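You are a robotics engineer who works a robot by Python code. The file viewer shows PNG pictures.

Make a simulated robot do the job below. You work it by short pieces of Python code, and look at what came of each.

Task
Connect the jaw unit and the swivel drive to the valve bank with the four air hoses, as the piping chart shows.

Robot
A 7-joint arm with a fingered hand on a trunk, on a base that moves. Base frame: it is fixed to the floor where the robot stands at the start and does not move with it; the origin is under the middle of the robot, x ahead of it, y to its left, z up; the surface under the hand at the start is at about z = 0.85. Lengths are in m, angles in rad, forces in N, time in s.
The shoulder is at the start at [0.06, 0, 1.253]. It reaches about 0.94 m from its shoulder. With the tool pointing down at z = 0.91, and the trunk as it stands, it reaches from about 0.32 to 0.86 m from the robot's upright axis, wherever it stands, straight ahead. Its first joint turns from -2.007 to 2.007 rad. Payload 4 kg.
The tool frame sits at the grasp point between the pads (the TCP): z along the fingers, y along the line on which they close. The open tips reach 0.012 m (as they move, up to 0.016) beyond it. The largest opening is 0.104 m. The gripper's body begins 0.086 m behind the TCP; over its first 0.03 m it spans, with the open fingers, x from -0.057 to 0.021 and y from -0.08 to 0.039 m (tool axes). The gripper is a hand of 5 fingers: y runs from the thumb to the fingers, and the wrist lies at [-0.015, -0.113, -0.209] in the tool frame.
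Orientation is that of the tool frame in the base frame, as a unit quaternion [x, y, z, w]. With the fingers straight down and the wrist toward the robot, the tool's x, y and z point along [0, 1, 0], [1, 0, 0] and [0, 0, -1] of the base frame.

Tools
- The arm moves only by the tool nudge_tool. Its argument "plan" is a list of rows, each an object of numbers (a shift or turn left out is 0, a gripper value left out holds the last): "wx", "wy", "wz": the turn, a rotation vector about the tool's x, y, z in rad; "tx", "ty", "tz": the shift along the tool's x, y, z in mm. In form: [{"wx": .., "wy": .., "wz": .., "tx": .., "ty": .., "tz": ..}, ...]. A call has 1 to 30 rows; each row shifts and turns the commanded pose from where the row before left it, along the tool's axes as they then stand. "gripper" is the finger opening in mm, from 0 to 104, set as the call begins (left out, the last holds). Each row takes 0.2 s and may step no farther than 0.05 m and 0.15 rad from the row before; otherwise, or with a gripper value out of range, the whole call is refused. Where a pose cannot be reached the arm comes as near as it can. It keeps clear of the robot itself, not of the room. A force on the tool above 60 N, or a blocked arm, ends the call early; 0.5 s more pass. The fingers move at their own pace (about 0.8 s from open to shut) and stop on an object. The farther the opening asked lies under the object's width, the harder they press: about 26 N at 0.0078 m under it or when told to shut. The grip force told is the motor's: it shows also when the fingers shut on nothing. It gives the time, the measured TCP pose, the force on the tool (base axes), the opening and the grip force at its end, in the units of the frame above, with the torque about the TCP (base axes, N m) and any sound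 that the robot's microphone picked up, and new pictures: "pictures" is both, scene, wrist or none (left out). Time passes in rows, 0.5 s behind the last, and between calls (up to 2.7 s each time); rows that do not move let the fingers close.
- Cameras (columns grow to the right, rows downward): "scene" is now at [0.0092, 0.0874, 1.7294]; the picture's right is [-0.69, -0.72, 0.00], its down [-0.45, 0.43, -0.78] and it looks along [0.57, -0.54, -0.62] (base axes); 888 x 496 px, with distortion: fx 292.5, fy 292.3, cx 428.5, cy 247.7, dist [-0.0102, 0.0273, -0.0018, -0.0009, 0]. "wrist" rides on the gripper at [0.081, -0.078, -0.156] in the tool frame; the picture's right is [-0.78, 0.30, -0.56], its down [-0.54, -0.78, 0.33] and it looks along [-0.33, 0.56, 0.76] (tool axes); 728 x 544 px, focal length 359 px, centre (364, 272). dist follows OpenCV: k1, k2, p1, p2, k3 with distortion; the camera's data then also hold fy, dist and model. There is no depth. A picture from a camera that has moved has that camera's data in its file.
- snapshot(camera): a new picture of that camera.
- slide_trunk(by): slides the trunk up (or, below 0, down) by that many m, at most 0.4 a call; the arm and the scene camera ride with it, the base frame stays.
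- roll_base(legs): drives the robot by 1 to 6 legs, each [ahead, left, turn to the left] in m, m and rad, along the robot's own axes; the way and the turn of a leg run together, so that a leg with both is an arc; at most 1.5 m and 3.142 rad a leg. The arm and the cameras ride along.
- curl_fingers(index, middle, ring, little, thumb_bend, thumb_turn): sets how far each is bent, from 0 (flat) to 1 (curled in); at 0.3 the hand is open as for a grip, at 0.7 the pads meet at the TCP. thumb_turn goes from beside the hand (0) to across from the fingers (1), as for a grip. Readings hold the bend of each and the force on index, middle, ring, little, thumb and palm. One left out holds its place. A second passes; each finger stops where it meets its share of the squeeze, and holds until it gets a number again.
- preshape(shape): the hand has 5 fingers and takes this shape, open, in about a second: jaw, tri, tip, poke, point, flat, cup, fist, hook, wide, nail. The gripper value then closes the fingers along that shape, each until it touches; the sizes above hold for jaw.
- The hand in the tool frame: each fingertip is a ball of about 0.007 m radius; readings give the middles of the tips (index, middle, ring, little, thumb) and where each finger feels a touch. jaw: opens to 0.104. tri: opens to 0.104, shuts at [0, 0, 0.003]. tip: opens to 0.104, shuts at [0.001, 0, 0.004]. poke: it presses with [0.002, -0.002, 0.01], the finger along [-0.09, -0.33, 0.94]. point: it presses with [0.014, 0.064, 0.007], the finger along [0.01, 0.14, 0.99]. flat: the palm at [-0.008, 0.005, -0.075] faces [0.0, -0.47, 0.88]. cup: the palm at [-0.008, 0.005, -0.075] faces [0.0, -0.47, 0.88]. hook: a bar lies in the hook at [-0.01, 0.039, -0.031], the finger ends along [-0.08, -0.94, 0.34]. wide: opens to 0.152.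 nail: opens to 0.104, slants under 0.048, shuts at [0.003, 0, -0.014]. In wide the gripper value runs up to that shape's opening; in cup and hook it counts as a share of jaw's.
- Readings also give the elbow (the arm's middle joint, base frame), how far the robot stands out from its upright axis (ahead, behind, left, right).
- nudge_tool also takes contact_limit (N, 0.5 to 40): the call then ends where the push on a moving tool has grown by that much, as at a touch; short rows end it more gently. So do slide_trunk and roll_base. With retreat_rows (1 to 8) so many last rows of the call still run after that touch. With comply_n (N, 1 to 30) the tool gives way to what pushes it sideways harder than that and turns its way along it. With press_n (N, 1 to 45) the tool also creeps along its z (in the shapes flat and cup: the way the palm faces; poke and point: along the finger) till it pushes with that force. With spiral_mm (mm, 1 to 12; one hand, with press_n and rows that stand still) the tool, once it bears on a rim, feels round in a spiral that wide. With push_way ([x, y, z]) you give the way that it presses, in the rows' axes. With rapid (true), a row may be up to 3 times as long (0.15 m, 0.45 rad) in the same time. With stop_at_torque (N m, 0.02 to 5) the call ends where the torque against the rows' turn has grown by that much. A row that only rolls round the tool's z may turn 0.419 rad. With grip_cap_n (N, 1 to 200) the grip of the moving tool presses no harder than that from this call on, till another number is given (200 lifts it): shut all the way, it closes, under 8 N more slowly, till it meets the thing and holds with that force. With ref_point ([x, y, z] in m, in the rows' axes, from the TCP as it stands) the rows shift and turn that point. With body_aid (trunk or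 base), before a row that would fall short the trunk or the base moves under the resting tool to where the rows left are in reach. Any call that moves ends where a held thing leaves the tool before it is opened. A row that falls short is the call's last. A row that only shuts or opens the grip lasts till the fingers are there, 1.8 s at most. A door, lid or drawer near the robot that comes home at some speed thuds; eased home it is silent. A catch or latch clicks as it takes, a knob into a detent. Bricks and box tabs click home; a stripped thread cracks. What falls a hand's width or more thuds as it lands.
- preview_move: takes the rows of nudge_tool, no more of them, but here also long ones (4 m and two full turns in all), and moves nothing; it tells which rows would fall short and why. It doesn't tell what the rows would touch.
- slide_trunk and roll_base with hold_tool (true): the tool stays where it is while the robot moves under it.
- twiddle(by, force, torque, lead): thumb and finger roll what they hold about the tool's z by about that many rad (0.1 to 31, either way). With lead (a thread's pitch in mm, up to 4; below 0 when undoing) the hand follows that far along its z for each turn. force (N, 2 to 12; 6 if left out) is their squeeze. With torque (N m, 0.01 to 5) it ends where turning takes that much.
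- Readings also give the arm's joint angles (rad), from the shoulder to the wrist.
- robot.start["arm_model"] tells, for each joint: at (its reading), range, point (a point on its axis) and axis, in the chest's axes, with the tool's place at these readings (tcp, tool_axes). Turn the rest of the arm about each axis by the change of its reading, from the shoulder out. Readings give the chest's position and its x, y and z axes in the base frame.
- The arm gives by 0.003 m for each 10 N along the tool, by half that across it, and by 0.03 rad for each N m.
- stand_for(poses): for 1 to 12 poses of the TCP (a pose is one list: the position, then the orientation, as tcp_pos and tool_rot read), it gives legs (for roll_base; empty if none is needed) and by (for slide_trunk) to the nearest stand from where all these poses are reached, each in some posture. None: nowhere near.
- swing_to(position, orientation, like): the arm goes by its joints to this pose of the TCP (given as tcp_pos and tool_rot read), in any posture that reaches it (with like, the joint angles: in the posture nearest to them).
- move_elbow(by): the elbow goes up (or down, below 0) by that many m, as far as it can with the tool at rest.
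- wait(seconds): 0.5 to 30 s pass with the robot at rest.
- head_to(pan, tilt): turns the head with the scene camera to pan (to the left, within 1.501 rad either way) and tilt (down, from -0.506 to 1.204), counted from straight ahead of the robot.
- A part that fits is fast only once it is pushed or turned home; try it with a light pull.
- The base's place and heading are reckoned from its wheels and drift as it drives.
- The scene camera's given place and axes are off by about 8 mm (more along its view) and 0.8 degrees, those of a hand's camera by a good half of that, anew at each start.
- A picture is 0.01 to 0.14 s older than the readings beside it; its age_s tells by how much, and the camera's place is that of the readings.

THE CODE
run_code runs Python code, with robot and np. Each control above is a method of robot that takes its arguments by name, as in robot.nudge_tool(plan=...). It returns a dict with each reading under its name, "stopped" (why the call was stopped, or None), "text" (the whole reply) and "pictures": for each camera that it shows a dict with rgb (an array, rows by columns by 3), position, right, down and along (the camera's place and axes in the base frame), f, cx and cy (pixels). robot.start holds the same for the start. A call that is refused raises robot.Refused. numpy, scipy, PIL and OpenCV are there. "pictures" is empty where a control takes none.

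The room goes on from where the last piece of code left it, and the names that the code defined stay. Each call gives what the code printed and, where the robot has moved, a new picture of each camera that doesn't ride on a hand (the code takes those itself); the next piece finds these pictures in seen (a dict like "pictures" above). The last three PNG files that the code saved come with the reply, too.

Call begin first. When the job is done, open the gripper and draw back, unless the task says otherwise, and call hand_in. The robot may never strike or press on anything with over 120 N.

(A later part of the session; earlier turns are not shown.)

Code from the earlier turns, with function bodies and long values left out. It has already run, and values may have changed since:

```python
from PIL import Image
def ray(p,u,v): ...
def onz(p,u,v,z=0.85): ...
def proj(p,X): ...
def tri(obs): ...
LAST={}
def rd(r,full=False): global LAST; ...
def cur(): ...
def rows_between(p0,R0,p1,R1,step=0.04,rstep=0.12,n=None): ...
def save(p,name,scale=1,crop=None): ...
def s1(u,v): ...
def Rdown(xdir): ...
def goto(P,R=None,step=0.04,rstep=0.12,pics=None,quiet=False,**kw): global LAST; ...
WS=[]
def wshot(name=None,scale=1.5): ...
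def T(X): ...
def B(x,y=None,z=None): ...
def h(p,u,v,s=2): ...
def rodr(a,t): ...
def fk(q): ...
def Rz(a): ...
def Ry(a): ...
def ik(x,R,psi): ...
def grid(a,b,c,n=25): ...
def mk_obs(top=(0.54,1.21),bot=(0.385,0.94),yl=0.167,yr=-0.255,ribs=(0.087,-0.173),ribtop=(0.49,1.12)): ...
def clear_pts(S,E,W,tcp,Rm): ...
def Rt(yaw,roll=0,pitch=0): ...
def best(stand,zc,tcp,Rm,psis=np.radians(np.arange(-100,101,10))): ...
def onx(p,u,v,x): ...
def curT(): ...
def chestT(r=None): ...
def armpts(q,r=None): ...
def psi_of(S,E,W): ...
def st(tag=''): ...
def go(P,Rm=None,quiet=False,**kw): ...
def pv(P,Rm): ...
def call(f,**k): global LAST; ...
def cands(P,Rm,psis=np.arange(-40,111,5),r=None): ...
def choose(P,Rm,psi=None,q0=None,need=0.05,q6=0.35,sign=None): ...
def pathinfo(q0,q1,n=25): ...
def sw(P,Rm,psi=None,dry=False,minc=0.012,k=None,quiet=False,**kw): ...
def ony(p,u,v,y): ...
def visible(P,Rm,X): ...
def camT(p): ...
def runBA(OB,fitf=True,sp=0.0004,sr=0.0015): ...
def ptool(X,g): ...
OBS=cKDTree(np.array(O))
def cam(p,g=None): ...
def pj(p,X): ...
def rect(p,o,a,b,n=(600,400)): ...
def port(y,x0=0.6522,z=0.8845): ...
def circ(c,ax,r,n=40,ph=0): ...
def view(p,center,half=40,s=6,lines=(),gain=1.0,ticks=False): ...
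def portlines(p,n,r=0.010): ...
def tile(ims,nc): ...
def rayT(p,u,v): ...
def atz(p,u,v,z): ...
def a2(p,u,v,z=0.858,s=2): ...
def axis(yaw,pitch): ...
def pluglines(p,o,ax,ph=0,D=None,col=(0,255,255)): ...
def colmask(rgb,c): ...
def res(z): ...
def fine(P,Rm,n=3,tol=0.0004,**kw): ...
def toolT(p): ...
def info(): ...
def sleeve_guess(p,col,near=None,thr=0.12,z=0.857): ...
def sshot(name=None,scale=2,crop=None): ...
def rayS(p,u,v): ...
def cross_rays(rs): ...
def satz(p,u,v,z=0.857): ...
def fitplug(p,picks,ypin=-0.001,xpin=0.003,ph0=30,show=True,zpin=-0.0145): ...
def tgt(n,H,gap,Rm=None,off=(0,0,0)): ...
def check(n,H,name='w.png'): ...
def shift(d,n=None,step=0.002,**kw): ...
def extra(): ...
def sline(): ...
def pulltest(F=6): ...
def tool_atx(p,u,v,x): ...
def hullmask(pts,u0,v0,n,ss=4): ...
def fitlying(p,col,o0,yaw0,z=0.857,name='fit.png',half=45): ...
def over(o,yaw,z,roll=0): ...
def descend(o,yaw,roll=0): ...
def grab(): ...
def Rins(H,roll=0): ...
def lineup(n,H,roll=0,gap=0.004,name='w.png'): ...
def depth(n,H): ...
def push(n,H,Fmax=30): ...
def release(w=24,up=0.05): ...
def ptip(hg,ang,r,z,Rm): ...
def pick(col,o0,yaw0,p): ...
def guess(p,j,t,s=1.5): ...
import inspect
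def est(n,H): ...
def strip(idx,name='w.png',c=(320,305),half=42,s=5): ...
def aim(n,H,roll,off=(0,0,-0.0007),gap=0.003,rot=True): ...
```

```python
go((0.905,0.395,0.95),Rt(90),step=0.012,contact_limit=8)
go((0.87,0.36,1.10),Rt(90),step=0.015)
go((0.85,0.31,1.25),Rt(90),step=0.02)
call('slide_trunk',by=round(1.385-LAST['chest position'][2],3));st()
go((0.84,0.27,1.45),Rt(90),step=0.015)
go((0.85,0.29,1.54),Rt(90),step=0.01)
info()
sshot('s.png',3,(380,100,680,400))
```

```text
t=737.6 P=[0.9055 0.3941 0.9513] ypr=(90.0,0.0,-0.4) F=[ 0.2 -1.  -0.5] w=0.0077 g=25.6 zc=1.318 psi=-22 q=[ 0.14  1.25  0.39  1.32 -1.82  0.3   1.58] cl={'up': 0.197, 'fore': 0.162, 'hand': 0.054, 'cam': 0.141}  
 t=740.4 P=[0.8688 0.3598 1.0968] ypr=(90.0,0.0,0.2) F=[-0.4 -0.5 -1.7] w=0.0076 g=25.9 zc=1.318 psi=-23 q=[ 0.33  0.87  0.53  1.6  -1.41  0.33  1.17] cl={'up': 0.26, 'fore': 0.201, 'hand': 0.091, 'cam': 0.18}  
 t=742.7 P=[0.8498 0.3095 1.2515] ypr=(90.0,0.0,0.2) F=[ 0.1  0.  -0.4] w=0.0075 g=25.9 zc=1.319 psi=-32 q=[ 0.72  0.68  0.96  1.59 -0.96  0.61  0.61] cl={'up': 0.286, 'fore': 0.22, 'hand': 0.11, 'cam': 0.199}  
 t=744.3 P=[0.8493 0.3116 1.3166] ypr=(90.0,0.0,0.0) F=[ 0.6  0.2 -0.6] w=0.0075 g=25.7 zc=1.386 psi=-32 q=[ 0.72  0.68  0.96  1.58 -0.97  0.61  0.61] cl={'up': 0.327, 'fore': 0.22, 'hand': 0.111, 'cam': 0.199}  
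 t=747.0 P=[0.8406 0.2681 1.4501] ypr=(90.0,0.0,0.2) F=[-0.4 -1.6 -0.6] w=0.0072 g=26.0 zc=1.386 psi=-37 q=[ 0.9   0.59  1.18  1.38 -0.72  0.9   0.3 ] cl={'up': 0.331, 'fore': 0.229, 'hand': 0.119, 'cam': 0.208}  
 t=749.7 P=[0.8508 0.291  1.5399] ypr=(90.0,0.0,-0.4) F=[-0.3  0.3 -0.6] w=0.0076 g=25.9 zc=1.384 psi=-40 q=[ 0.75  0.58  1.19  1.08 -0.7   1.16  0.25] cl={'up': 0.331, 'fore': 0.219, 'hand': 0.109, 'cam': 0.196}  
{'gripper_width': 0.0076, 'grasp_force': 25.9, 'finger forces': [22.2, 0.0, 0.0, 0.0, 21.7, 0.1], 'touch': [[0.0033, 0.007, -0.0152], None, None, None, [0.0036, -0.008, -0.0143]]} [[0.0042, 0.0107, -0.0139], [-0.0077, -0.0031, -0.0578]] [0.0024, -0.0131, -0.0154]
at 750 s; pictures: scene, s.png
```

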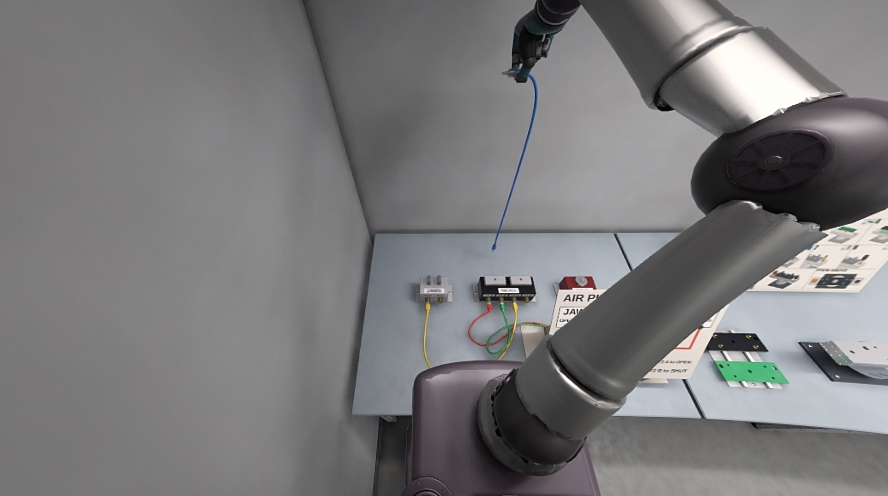

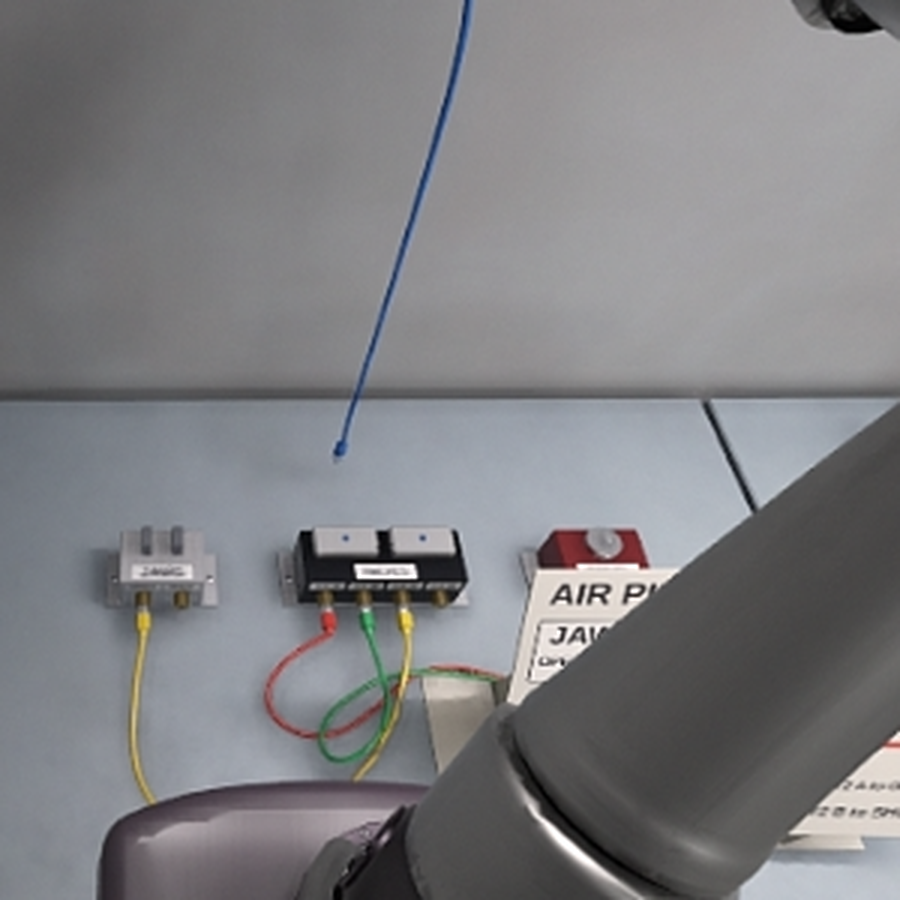

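```python
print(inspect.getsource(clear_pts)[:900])
r0=dict(LAST);r0['chest position']=list(LAST['chest position']);r0['chest position'][2]=1.32
for P,Rm in [((0.62,0.133,0.93),Rt(0,-12)),((0.62,0.133,0.872),Rt(0,-12)),((0.62,0.133,0.872),Rt(0,-15)),((0.62,0.133,0.872),Rt(4,-15,2)),((0.62,0.133,0.872),Rt(-4,-15,-3))]:
    cs=cands(P,Rm,np.arange(50,100,20),r=r0)
    print(P)
    for k in cs:
        if k['mg']>0.15 and k['q'][5]>0: print('  ',int(k['psi']),k['q'].round(2),{a:round(b,3) for a,b in k['cl'].items()})
sw((0.88,0.37,1.53),Rt(68),psi=-10,sign=1)
go((0.915,0.40,1.505),Rt(62),step=0.006)
call('wait',seconds=4)
sshot('s.png',3,(380,150,620,400))
```

```text
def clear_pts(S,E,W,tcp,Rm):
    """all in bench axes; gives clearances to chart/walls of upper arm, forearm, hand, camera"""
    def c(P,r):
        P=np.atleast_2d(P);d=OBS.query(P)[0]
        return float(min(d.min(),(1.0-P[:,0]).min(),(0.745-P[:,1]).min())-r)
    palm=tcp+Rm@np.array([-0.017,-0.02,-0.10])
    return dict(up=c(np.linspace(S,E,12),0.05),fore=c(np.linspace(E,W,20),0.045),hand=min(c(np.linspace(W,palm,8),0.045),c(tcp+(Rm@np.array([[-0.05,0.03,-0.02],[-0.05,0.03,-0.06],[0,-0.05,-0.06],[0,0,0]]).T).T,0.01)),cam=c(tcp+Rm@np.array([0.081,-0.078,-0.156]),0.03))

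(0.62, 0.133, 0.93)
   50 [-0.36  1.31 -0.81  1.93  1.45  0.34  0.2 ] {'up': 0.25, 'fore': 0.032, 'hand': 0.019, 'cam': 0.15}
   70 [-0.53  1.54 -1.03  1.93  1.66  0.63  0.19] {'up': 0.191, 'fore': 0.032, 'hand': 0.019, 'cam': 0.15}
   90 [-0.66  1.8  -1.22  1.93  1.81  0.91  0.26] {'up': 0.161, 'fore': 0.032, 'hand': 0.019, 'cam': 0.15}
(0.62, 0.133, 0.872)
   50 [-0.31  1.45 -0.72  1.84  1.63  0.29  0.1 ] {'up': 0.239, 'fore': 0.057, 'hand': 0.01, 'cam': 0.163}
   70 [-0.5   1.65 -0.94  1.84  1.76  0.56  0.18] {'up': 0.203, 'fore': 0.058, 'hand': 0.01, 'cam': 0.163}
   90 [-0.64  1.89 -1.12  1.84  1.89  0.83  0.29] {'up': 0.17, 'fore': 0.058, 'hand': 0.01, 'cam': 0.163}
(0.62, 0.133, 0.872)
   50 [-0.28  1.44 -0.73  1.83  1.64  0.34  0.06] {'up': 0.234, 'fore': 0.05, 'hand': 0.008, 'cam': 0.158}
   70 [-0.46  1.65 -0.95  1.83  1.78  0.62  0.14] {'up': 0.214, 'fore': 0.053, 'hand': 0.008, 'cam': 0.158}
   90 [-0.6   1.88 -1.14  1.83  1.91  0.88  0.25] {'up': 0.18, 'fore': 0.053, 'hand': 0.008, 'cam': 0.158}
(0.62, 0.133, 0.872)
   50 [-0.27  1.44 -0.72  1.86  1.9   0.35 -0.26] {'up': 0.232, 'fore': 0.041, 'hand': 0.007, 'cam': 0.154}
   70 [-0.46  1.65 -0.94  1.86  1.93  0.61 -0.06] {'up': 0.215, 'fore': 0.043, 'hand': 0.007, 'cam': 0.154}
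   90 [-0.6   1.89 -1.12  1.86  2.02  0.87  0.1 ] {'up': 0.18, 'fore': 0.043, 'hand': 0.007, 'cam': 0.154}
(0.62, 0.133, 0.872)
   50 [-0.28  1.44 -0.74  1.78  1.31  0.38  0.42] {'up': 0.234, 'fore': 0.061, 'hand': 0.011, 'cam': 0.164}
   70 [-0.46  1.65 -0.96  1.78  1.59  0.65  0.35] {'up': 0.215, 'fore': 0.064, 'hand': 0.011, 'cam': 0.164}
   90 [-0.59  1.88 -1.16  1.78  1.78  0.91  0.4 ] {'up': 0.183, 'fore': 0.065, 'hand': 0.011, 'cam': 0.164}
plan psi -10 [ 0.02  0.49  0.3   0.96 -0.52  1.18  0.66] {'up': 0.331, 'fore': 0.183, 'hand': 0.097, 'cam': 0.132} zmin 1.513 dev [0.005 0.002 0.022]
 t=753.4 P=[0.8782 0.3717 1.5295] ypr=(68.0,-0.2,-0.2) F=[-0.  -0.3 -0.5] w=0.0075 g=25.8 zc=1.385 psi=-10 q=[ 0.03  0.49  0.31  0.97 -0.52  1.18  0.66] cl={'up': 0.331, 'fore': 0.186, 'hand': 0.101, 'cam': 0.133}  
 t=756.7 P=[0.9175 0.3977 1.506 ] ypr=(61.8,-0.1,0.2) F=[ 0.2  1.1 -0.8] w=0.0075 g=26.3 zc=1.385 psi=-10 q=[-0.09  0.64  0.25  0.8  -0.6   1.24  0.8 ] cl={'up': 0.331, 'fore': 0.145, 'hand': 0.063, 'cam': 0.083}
at 761 s; pictures: scene, s.png
```

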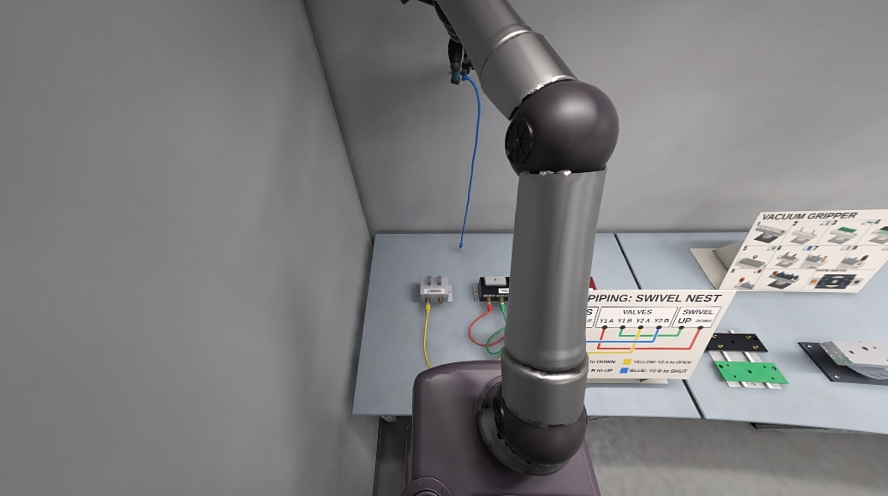

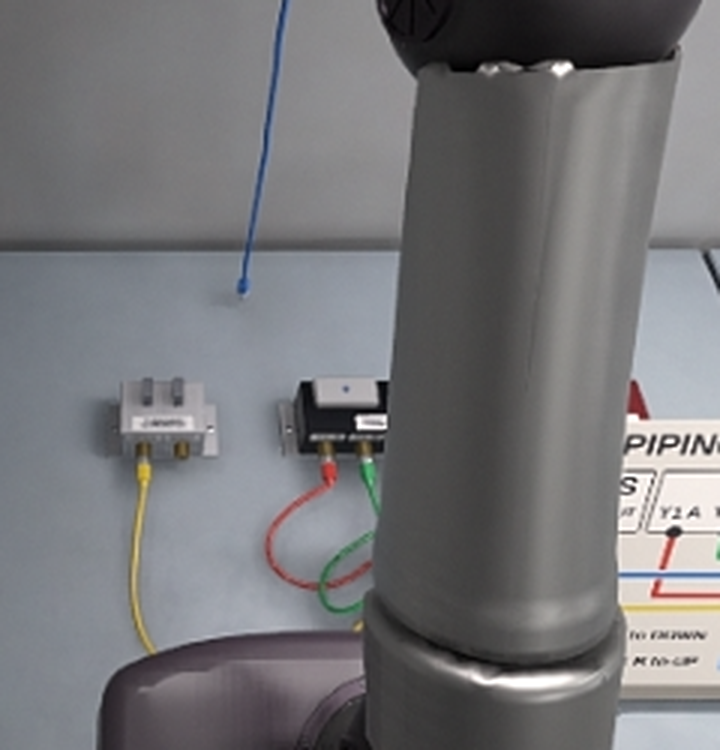

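```python
go((0.865,0.395,1.472),Rt(56),step=0.008)
go((0.79,0.395,1.44),Rt(48),step=0.008)
sshot('s0.png',3,(380,150,620,400))
go((0.69,0.397,1.41),Rt(48),step=0.01)
sshot('s.png',3,(380,150,620,400))
```

```text
t=763.2 P=[0.865  0.3956 1.4726] ypr=(56.3,0.1,0.0) F=[-0.   0.5 -1. ] w=0.0077 g=26.1 zc=1.385 psi=-6 q=[-0.11  0.48  0.2   1.15 -0.63  1.13  1.01] cl={'up': 0.331, 'fore': 0.194, 'hand': 0.116, 'cam': 0.125}  
 t=766.2 P=[0.7885 0.3948 1.4387] ypr=(47.7,-0.2,-0.3) F=[ 0.3 -0.3 -1.2] w=0.008 g=25.9 zc=1.385 psi=-3 q=[-0.18  0.31  0.16  1.47 -0.68  1.11  1.28] cl={'up': 0.331, 'fore': 0.241, 'hand': 0.192, 'cam': 0.184}  
 t=769.8 P=[0.6901 0.3959 1.4096] ypr=(47.9,0.1,0.4) F=[0.6 0.6 0.2] w=0.008 g=25.9 zc=1.385 psi=-1 q=[-0.23  0.07  0.17  1.84 -0.7   1.04  1.44] cl={'up': 0.332, 'fore': 0.238, 'hand': 0.238, 'cam': 0.206}
at 770 s; pictures: scene, s0.png, s.png
```

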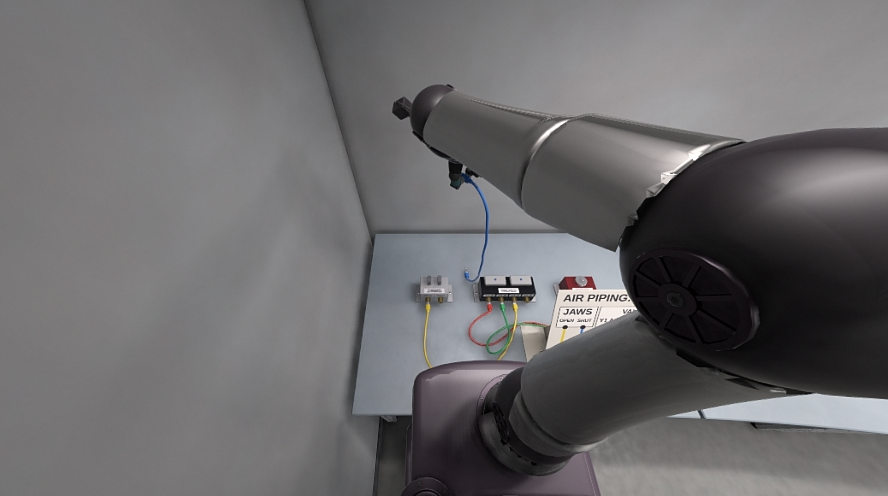

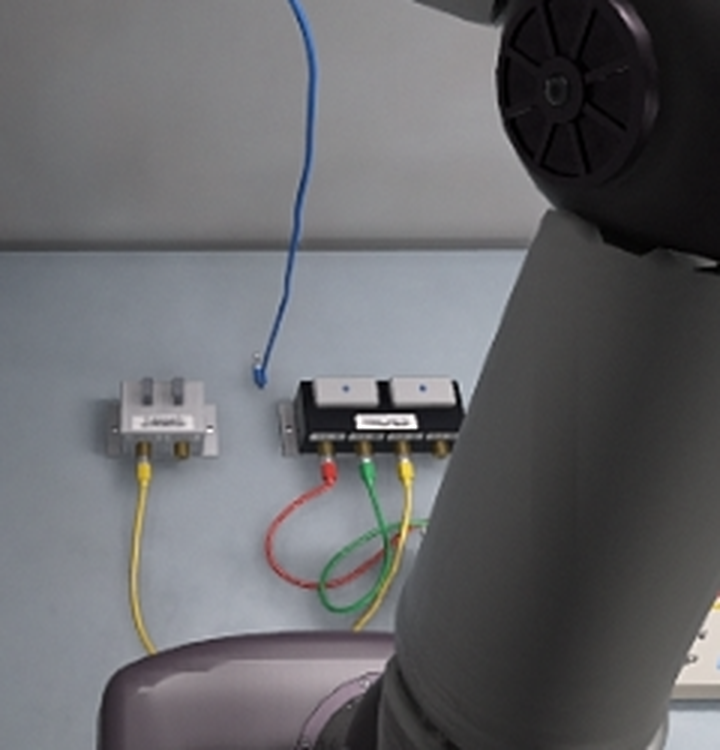

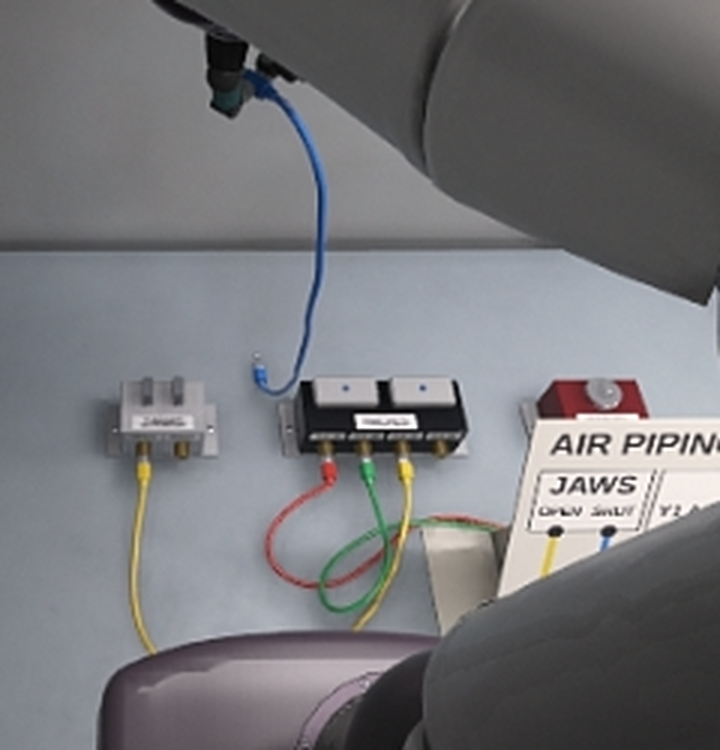

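```python
go((0.83,0.40,1.46),Rt(52),step=0.012)
go((0.925,0.405,1.50),Rt(64),step=0.007)
call('wait',seconds=4)
go((0.915,0.405,1.478),Rt(62),step=0.004)
sshot('s0.png',3,(380,150,620,400))
go((0.85,0.405,1.45),Rt(55),step=0.007)
go((0.77,0.405,1.425),Rt(48),step=0.008)
sshot('s.png',3,(380,150,620,400))
```

```text
t=773.0 P=[0.8309 0.4009 1.4579] ypr=(52.3,0.2,0.2) F=[-0.   0.4 -1. ] w=0.008 g=25.8 zc=1.386 psi=-4 q=[-0.18  0.4   0.15  1.29 -0.64  1.13  1.14] cl={'up': 0.331, 'fore': 0.224, 'hand': 0.151, 'cam': 0.152}  
 t=776.8 P=[0.9248 0.4073 1.5016] ypr=(63.9,-0.2,-0.5) F=[-0.4  0.4  0.2] w=0.008 g=25.5 zc=1.386 psi=-9 q=[-0.12  0.67  0.21  0.75 -0.56  1.24  0.76] cl={'up': 0.331, 'fore': 0.137, 'hand': 0.055, 'cam': 0.078}  
 t=783.1 P=[0.9167 0.4031 1.4771] ypr=(61.9,0.1,0.3) F=[ 0.1  0.3 -0.4] w=0.008 g=26.4 zc=1.385 psi=-9 q=[-0.1   0.63  0.23  0.9  -0.61  1.16  0.85] cl={'up': 0.331, 'fore': 0.149, 'hand': 0.065, 'cam': 0.085}  
 t=786.8 P=[0.8495 0.4057 1.4508] ypr=(55.1,-0.2,-0.4) F=[ 0.1  0.3 -0.9] w=0.008 g=25.5 zc=1.385 psi=-5 q=[-0.15  0.45  0.18  1.23 -0.64  1.11  1.09] cl={'up': 0.331, 'fore': 0.208, 'hand': 0.131, 'cam': 0.137}  
 t=789.7 P=[0.769  0.4055 1.424 ] ypr=(47.9,-0.1,0.2) F=[ 0.   0.  -1.6] w=0.008 g=25.9 zc=1.385 psi=-2 q=[-0.22  0.28  0.14  1.55 -0.7   1.08  1.35] cl={'up': 0.332, 'fore': 0.23, 'hand': 0.212, 'cam': 0.197}
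at 790 s; pictures: scene, s0.png, s.png
```

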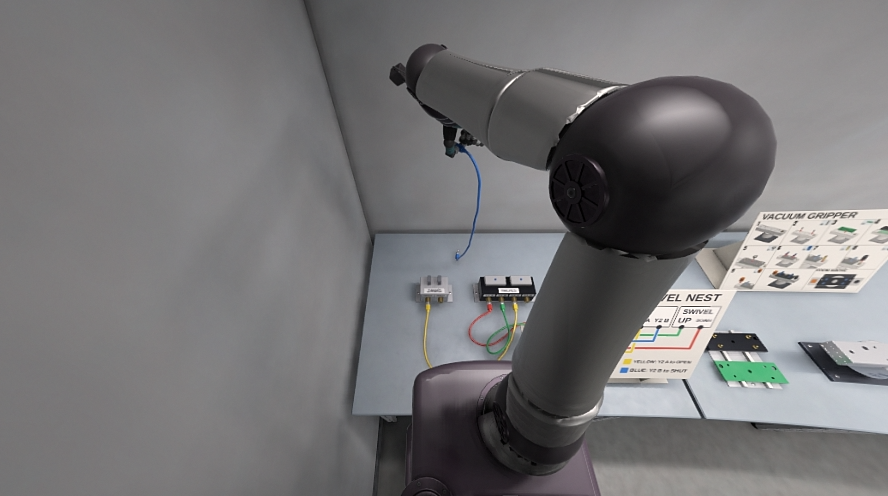

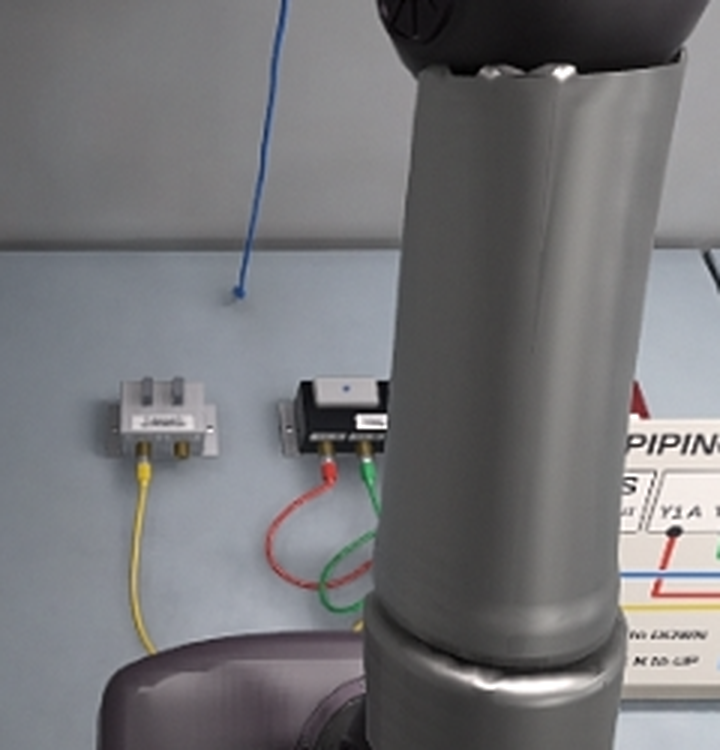

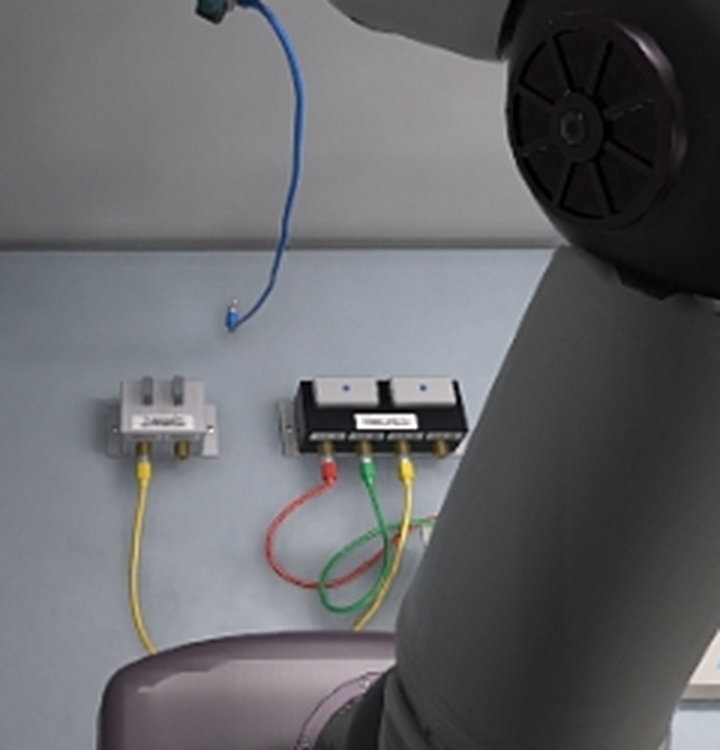

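```python
go((0.655,0.40,1.395),Rt(48),step=0.01)
sshot('s0.png',3,(380,150,620,400))
call('slide_trunk',by=-0.06);st()
go((0.61,0.41,1.26),Rt(45),step=0.01)
sshot('s1.png',3,(380,150,620,400))
go((0.60,0.385,1.16),Rt(35),step=0.01)
sshot('s.png',3,(380,150,620,400))
```

```text
t=793.4 P=[0.6558 0.3992 1.3941] ypr=(47.9,0.4,-0.1) F=[ 0.1 -0.2 -0.3] w=0.008 g=26.4 zc=1.385 psi=0 q=[-0.27 -0.    0.17  1.96 -0.7   1.02  1.49] cl={'up': 0.332, 'fore': 0.237, 'hand': 0.237, 'cam': 0.204}  
 t=795.0 P=[0.6553 0.3992 1.3349] ypr=(47.9,0.3,-0.2) F=[ 1.1 -0.4 -0.1] w=0.008 g=26.2 zc=1.326 psi=0 q=[-0.25 -0.    0.18  1.96 -0.7   1.02  1.49] cl={'up': 0.306, 'fore': 0.237, 'hand': 0.237, 'cam': 0.204}  
 t=798.1 P=[0.611  0.41   1.2597] ypr=(45.4,0.1,0.0) F=[0.2 0.7 0.3] w=0.0078 g=26.6 zc=1.325 psi=-1 q=[-0.3   0.04  0.24  2.16 -0.82  0.94  1.82] cl={'up': 0.306, 'fore': 0.221, 'hand': 0.206, 'cam': 0.193}  
 t=800.7 P=[0.601  0.3845 1.1604] ypr=(35.1,-0.2,0.2) F=[-0.1  0.5  0. ] w=0.0078 g=26.1 zc=1.325 psi=-3 q=[-0.34  0.3   0.18  2.26 -1.05  0.84  2.3 ] cl={'up': 0.305, 'fore': 0.229, 'hand': 0.164, 'cam': 0.219}
at 801 s; pictures: scene, s0.png, s1.png, s.png
```

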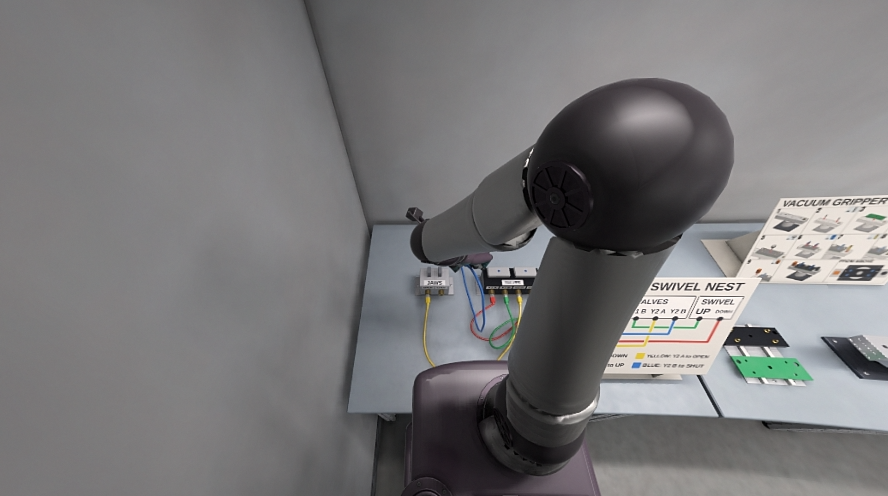

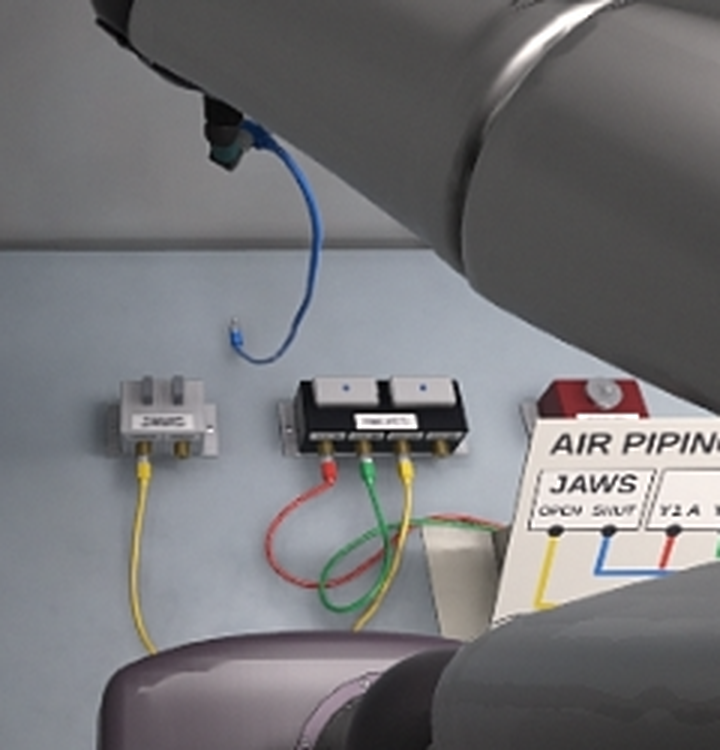

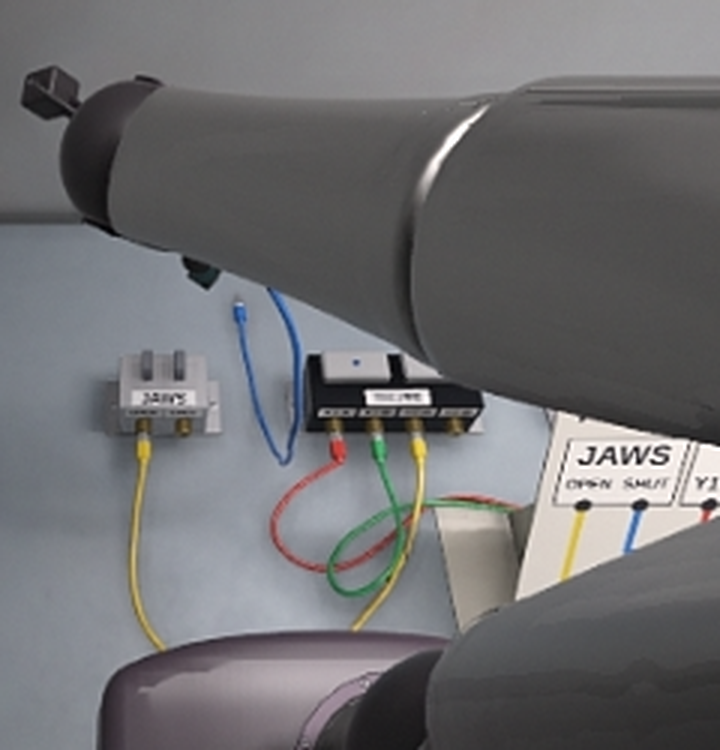

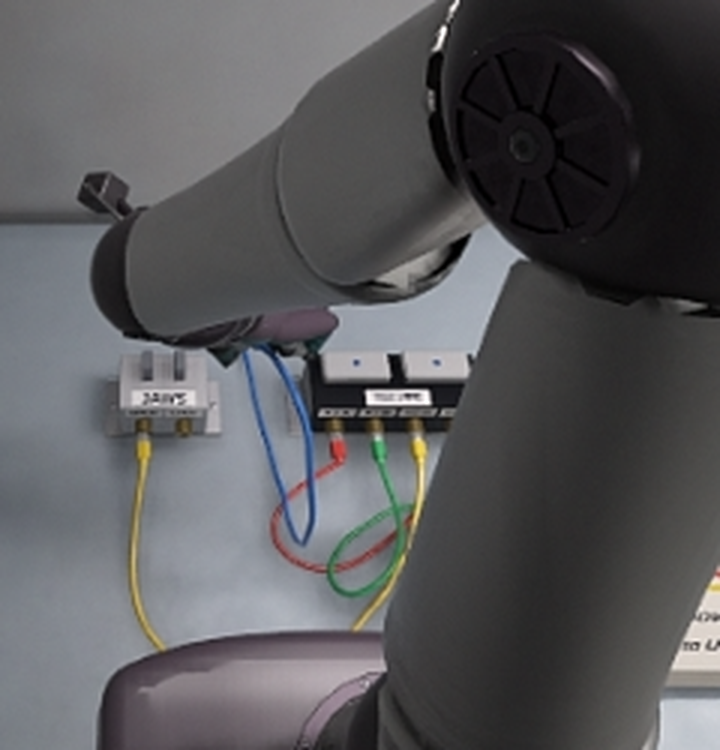

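```python
sw((0.60,0.31,1.08),Rt(18),psi=30,sign=1,q6=0)
sw((0.60,0.26,1.01),Rt(8,-5),psi=55,sign=1)
sshot('s.png',3,(380,150,620,400))
sw((0.612,0.19,0.95),Rt(0,-12),psi=70,sign=1)
go((0.618,0.16,0.93),Rt(0,-13),step=0.006,contact_limit=3)
info()
p=wshot('w.png',1.3);Image.fromarray(view(p,(355,330),55,9,[],1.6,True)).save('hand.png')
```

```text
plan psi 30 [-1.01  0.76 -0.81  2.25 -0.37  0.35  1.96] {'up': 0.163, 'fore': 0.168, 'hand': 0.103, 'cam': 0.218} zmin 1.071 dev [0.035 0.009 0.036]
 t=803.3 P=[0.5999 0.3091 1.0798] ypr=(18.2,-0.2,-0.1) F=[-0.3  0.   0.5] w=0.0077 g=25.8 zc=1.325 psi=31 q=[-1.02  0.76 -0.82  2.26 -0.33  0.35  1.92] cl={'up': 0.16, 'fore': 0.165, 'hand': 0.102, 'cam': 0.242}  
plan psi 55 [-0.97  1.22 -0.99  2.18  1.16  0.4   0.67] {'up': 0.097, 'fore': 0.102, 'hand': 0.078, 'cam': 0.184} zmin 1.010 dev [0.02  0.003 0.005]
 t=805.8 P=[0.5998 0.2605 1.0093] ypr=(8.1,-0.0,-4.7) F=[-0.8  0.1 -0.3] w=0.0077 g=25.7 zc=1.326 psi=53 q=[-0.95  1.2  -0.96  2.18  1.1   0.37  0.71] cl={'up': 0.102, 'fore': 0.107, 'hand': 0.081, 'cam': 0.185}  
plan psi 70 [-0.72  1.52 -1.04  2.03  1.61  0.65  0.33] {'up': 0.102, 'fore': 0.064, 'hand': 0.057, 'cam': 0.148} zmin 0.950 dev [0.002 0.001 0.001]
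 t=807.1 P=[0.6117 0.1908 0.9503] ypr=(-0.0,-0.1,-11.9) F=[-0.5 -0.5  0.1] w=0.0077 g=26.3 zc=1.326 psi=65 q=[-0.68  1.45 -1.    2.03  1.57  0.58  0.33] cl={'up': 0.148, 'fore': 0.066, 'hand': 0.057, 'cam': 0.149}  
 t=809.2 P=[0.6188 0.158  0.9302] ypr=(-0.1,0.2,-12.9) F=[-0.4  0.8  0.3] w=0.0077 g=25.5 zc=1.319 psi=65 q=[-0.56  1.48 -0.98  1.97  1.63  0.58  0.22] cl={'up': 0.181, 'fore': 0.045, 'hand': 0.035, 'cam': 0.151}  
{'gripper_width': 0.0077, 'grasp_force': 25.5, 'finger forces': [21.8, 0.0, 0.1, 0.0, 21.5, 0.1], 'touch': [[0.0034, 0.0063, -0.0156], None, None, None, [0.0039, -0.0075, -0.0151]]} [[0.0045, 0.0097, -0.0143], [-0.0077, -0.0031, -0.0578]] [0.0042, -0.0121, -0.0164]
wrist shot 146
at 809 s; pictures: scene, s.png, w.png, hand.png
```

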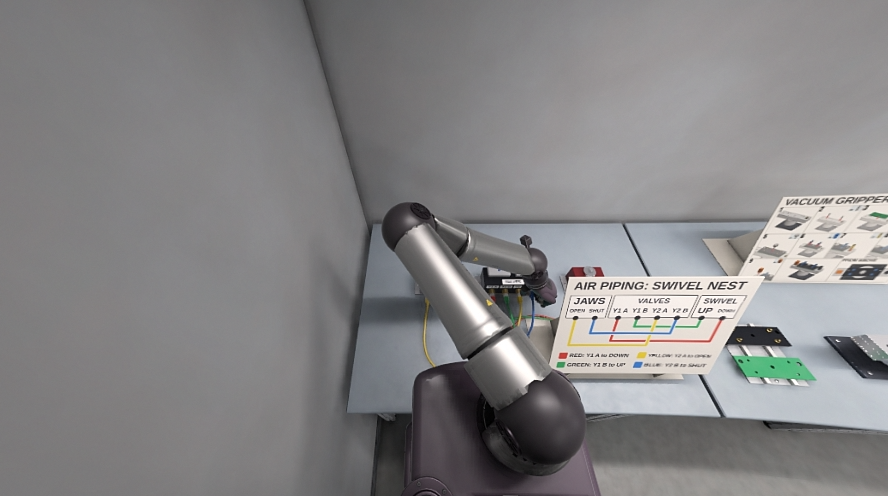

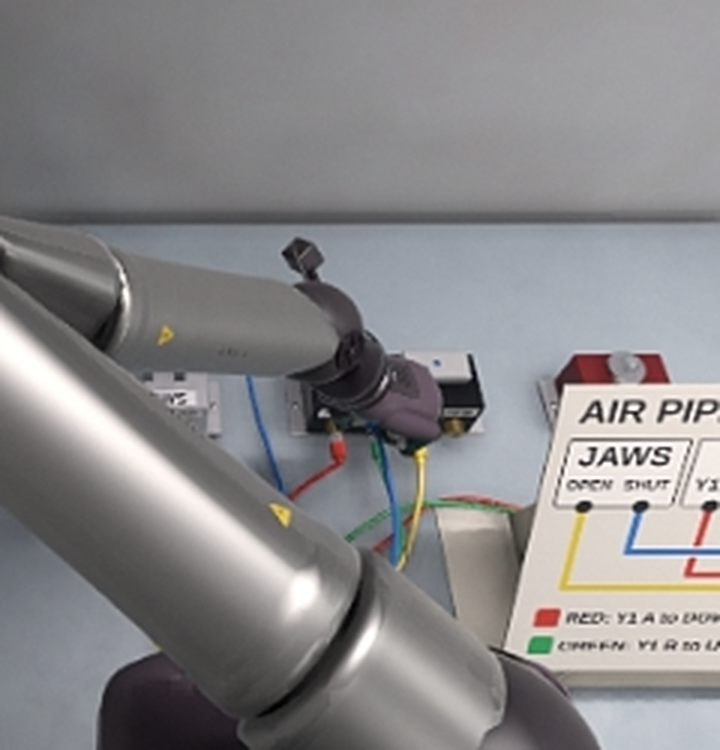

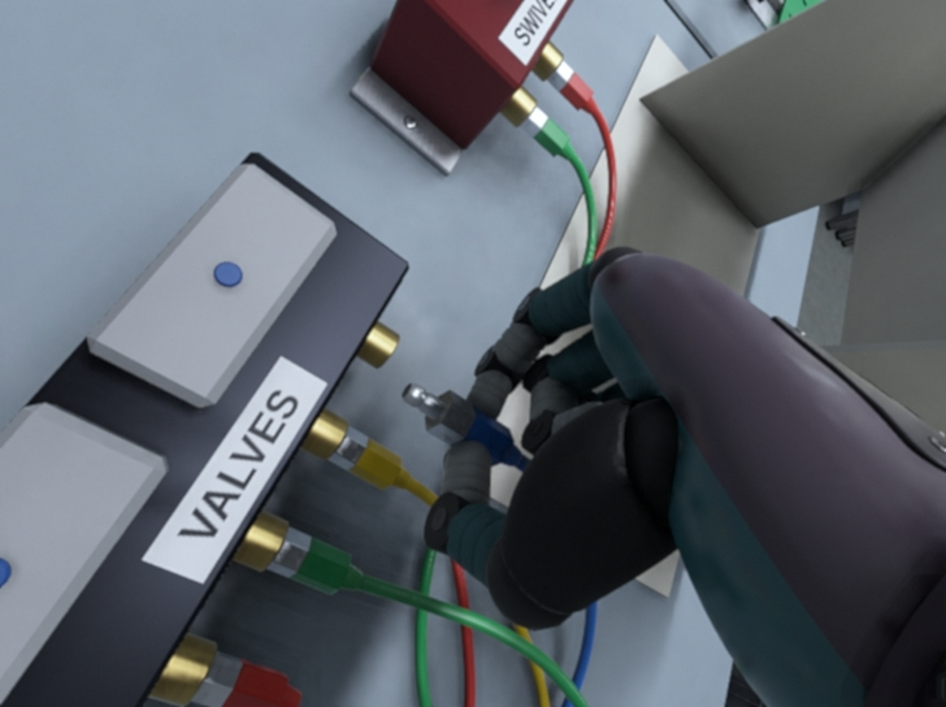

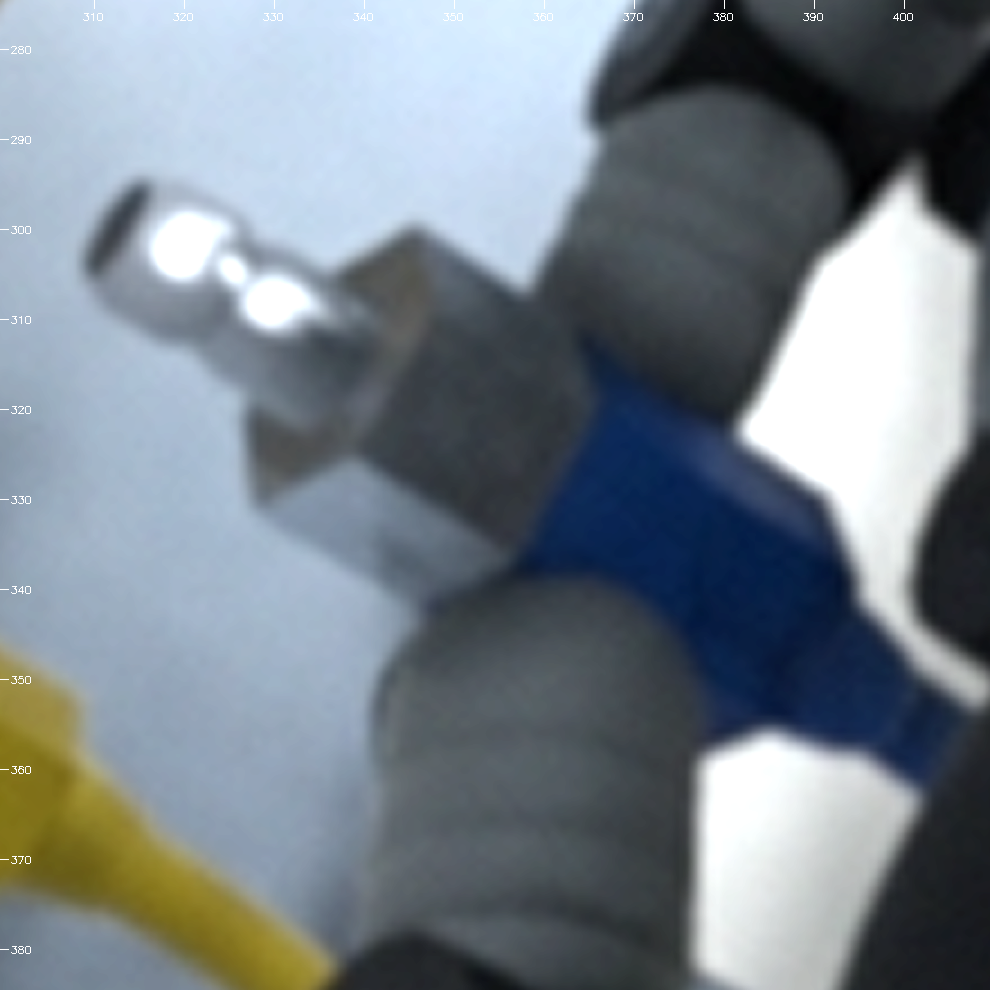

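```python
def fit2(p,picks,ymid,ztouch,xpin,ph0=5):
    H=fitplug(p,picks,ypin=ymid,xpin=xpin,ph0=ph0,show=False)
    for i in range(2):
        H=fitplug(p,picks,ypin=ymid-np.tan(np.radians(H['ph']))*(H['o'][2]-ztouch),xpin=xpin,ph0=H['ph'],show=i==1)
    return H
H=fit2(WS[-1],dict(ball=(318,303.7),n0=(346,299.5),n1=(348,308),n2=(339.5,325),n3=(328.3,331),n4=(326.8,320),j1=(366,319.5),j2=(357,336.5),r0=(392,330),r1=(395,340),r3=(376,359)),-0.0008,-0.0152,0.0036)
for roll in (-10,-12,-15):
    P,Rm=tgt('Y2B',H,0.002,Rins(H,roll));k=cands(P,Rm,[66])[0];print(roll,P,k['cl'])
print(LAST['fingertips'])
near=OBS.data[(np.abs(OBS.data[:,1]-0.078)<0.01)&(OBS.data[:,0]>0.5)]
for z in np.arange(0.86,1.12,0.03): 
    m=np.abs(near[:,2]-z)<0.008
    if m.any():print(round(z,2),near[m,0].max().round(3))
```

```text
o [ 0.0091 -0.0008 -0.0122] yaw(+y) -0.2 pitch(+z) -0.9 roll 9 ball [ 0.0296 -0.0009 -0.0125] res [ 0.3 -1.3  0.4 -0.3 -0.1  0.5 -1.4  0.1 -0.4  0.3  0.7  1.6  0.4  1.
  0.4  0.2 -0.3 -1.3  0.4 -1.4 -0.6  0.9 -0.1  1.2 -0.1 -0.1] sd [0.0003 0.0003 0.0006 0.7022 0.9688 1.4297]
o [ 0.0094 -0.0012 -0.0128] yaw(+y) -0.3 pitch(+z) -1.2 roll 9 ball [ 0.0299 -0.0013 -0.0133] res [ 0.1 -1.4  0.4 -0.4 -0.   0.4 -1.3  0.1 -0.5  0.4  0.4  1.6  0.6  1.
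  0.5  0.4 -0.2 -1.2  0.5 -1.2 -0.6  1.2  0.2  0.9 -0.1 -0.2] sd [0.0003 0.0003 0.0006 0.7022 0.9606 1.4302]
o [ 0.0093 -0.0011 -0.0127] yaw(+y) -0.3 pitch(+z) -1.2 roll 9 ball [ 0.0298 -0.0012 -0.0131] res [ 0.1 -1.4  0.4 -0.4 -0.   0.5 -1.3  0.1 -0.5  0.3  0.5  1.6  0.6  1.
  0.5  0.3 -0.2 -1.2  0.5 -1.3 -0.6  1.1  0.2  1.  -0.1 -0.1] sd [0.0003 0.0003 0.0006 0.7022 0.9621 1.4297]
-10 [0.6156 0.1305 0.872 ] {'up': 0.20807468888068964, 'fore': 0.06239349600474946, 'hand': 0.008101800204289826, 'cam': 0.16299867403175905}
-12 [0.6156 0.1309 0.8721] {'up': 0.21460241306749267, 'fore': 0.05815023221787091, 'hand': 0.006791599571060429, 'cam': 0.160439277971626}
-15 [0.6156 0.1316 0.8722] {'up': 0.22473070805328121, 'fore': 0.05220705943149408, 'hand': 0.005181820656049021, 'cam': 0.1566969995650425}
[[0.0045, 0.0097, -0.0143], [-0.0077, -0.0031, -0.0578], [-0.0265, -0.0041, -0.0656], [-0.0364, -0.0059, -0.0713], [0.0042, -0.0121, -0.0164]]
0.86 0.568
0.89 0.563
0.92 0.557
0.95 0.552
0.98 0.546
1.01 0.541
1.04 0.534
1.07 0.529
1.1 0.523
at 809 s; pictures: fit.png
```

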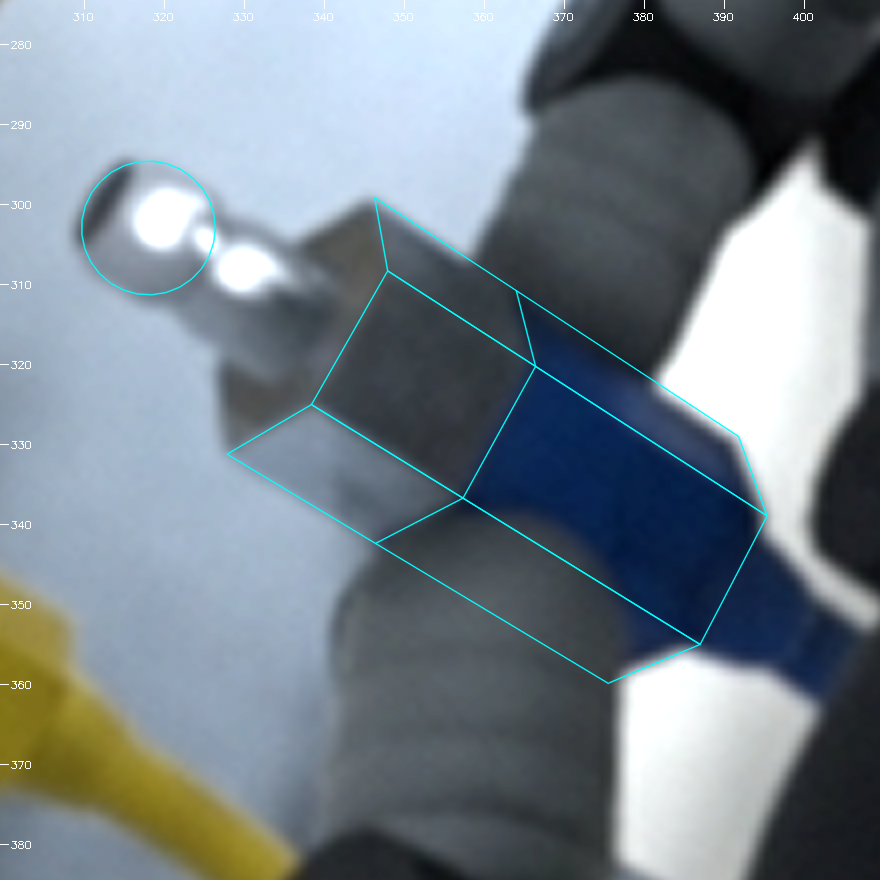

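```python
RL=-13
P,Rm=tgt('Y2B',H,0.003,Rins(H,RL),(0,0,-0.0005));print(P)
go((0.622,0.133,0.92),Rm,step=0.004,rstep=0.03,contact_limit=2.5);info()
if not LAST['stopped']:
    go((0.616,P[1],0.895),Rm,step=0.003,contact_limit=2.5);info()
p=wshot('w.png',1.3);sshot('s.png',5,(470,230,600,370))
```

```text
[0.6146 0.1311 0.8716]
 t=811.1 P=[0.6203 0.1345 0.919 ] ypr=(-0.1,-0.9,-13.3) F=[-0.1 -0.8 -0.5] w=0.0077 g=26.8 zc=1.319 psi=66 q=[-0.48  1.51 -0.98  1.91  1.61  0.59  0.19] cl={'up': 0.205, 'fore': 0.039, 'hand': 0.018, 'cam': 0.158}  
{'gripper_width': 0.0077, 'grasp_force': 26.8, 'finger forces': [21.8, 0.0, 0.0, 0.0, 21.6, 0.0], 'touch': [[0.0044, 0.0058, -0.0153], None, None, None, [0.0035, -0.008, -0.0153]]} [[0.0045, 0.0097, -0.0143], [-0.0077, -0.0031, -0.0578]] [0.0042, -0.0121, -0.0164]
 t=813.2 P=[0.6179 0.1315 0.8965] ypr=(-0.7,-1.6,-12.8) F=[-0.5 -0.6  0.1] w=0.0077 g=26.5 zc=1.323 psi=67 q=[-0.47  1.58 -0.95  1.86  1.65  0.56  0.21] cl={'up': 0.21, 'fore': 0.048, 'hand': 0.012, 'cam': 0.166}  
{'gripper_width': 0.0077, 'grasp_force': 26.5, 'finger forces': [21.8, 0.0, 0.0, 0.0, 21.6, 0.0], 'touch': [[0.0043, 0.0061, -0.0151], None, None, None, [0.0037, -0.0085, -0.0149]]} [[0.0045, 0.0097, -0.0143], [-0.0077, -0.0031, -0.0578]] [0.0042, -0.0121, -0.0164]
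wrist shot 147
at 813 s; pictures: scene, w.png, s.png
```

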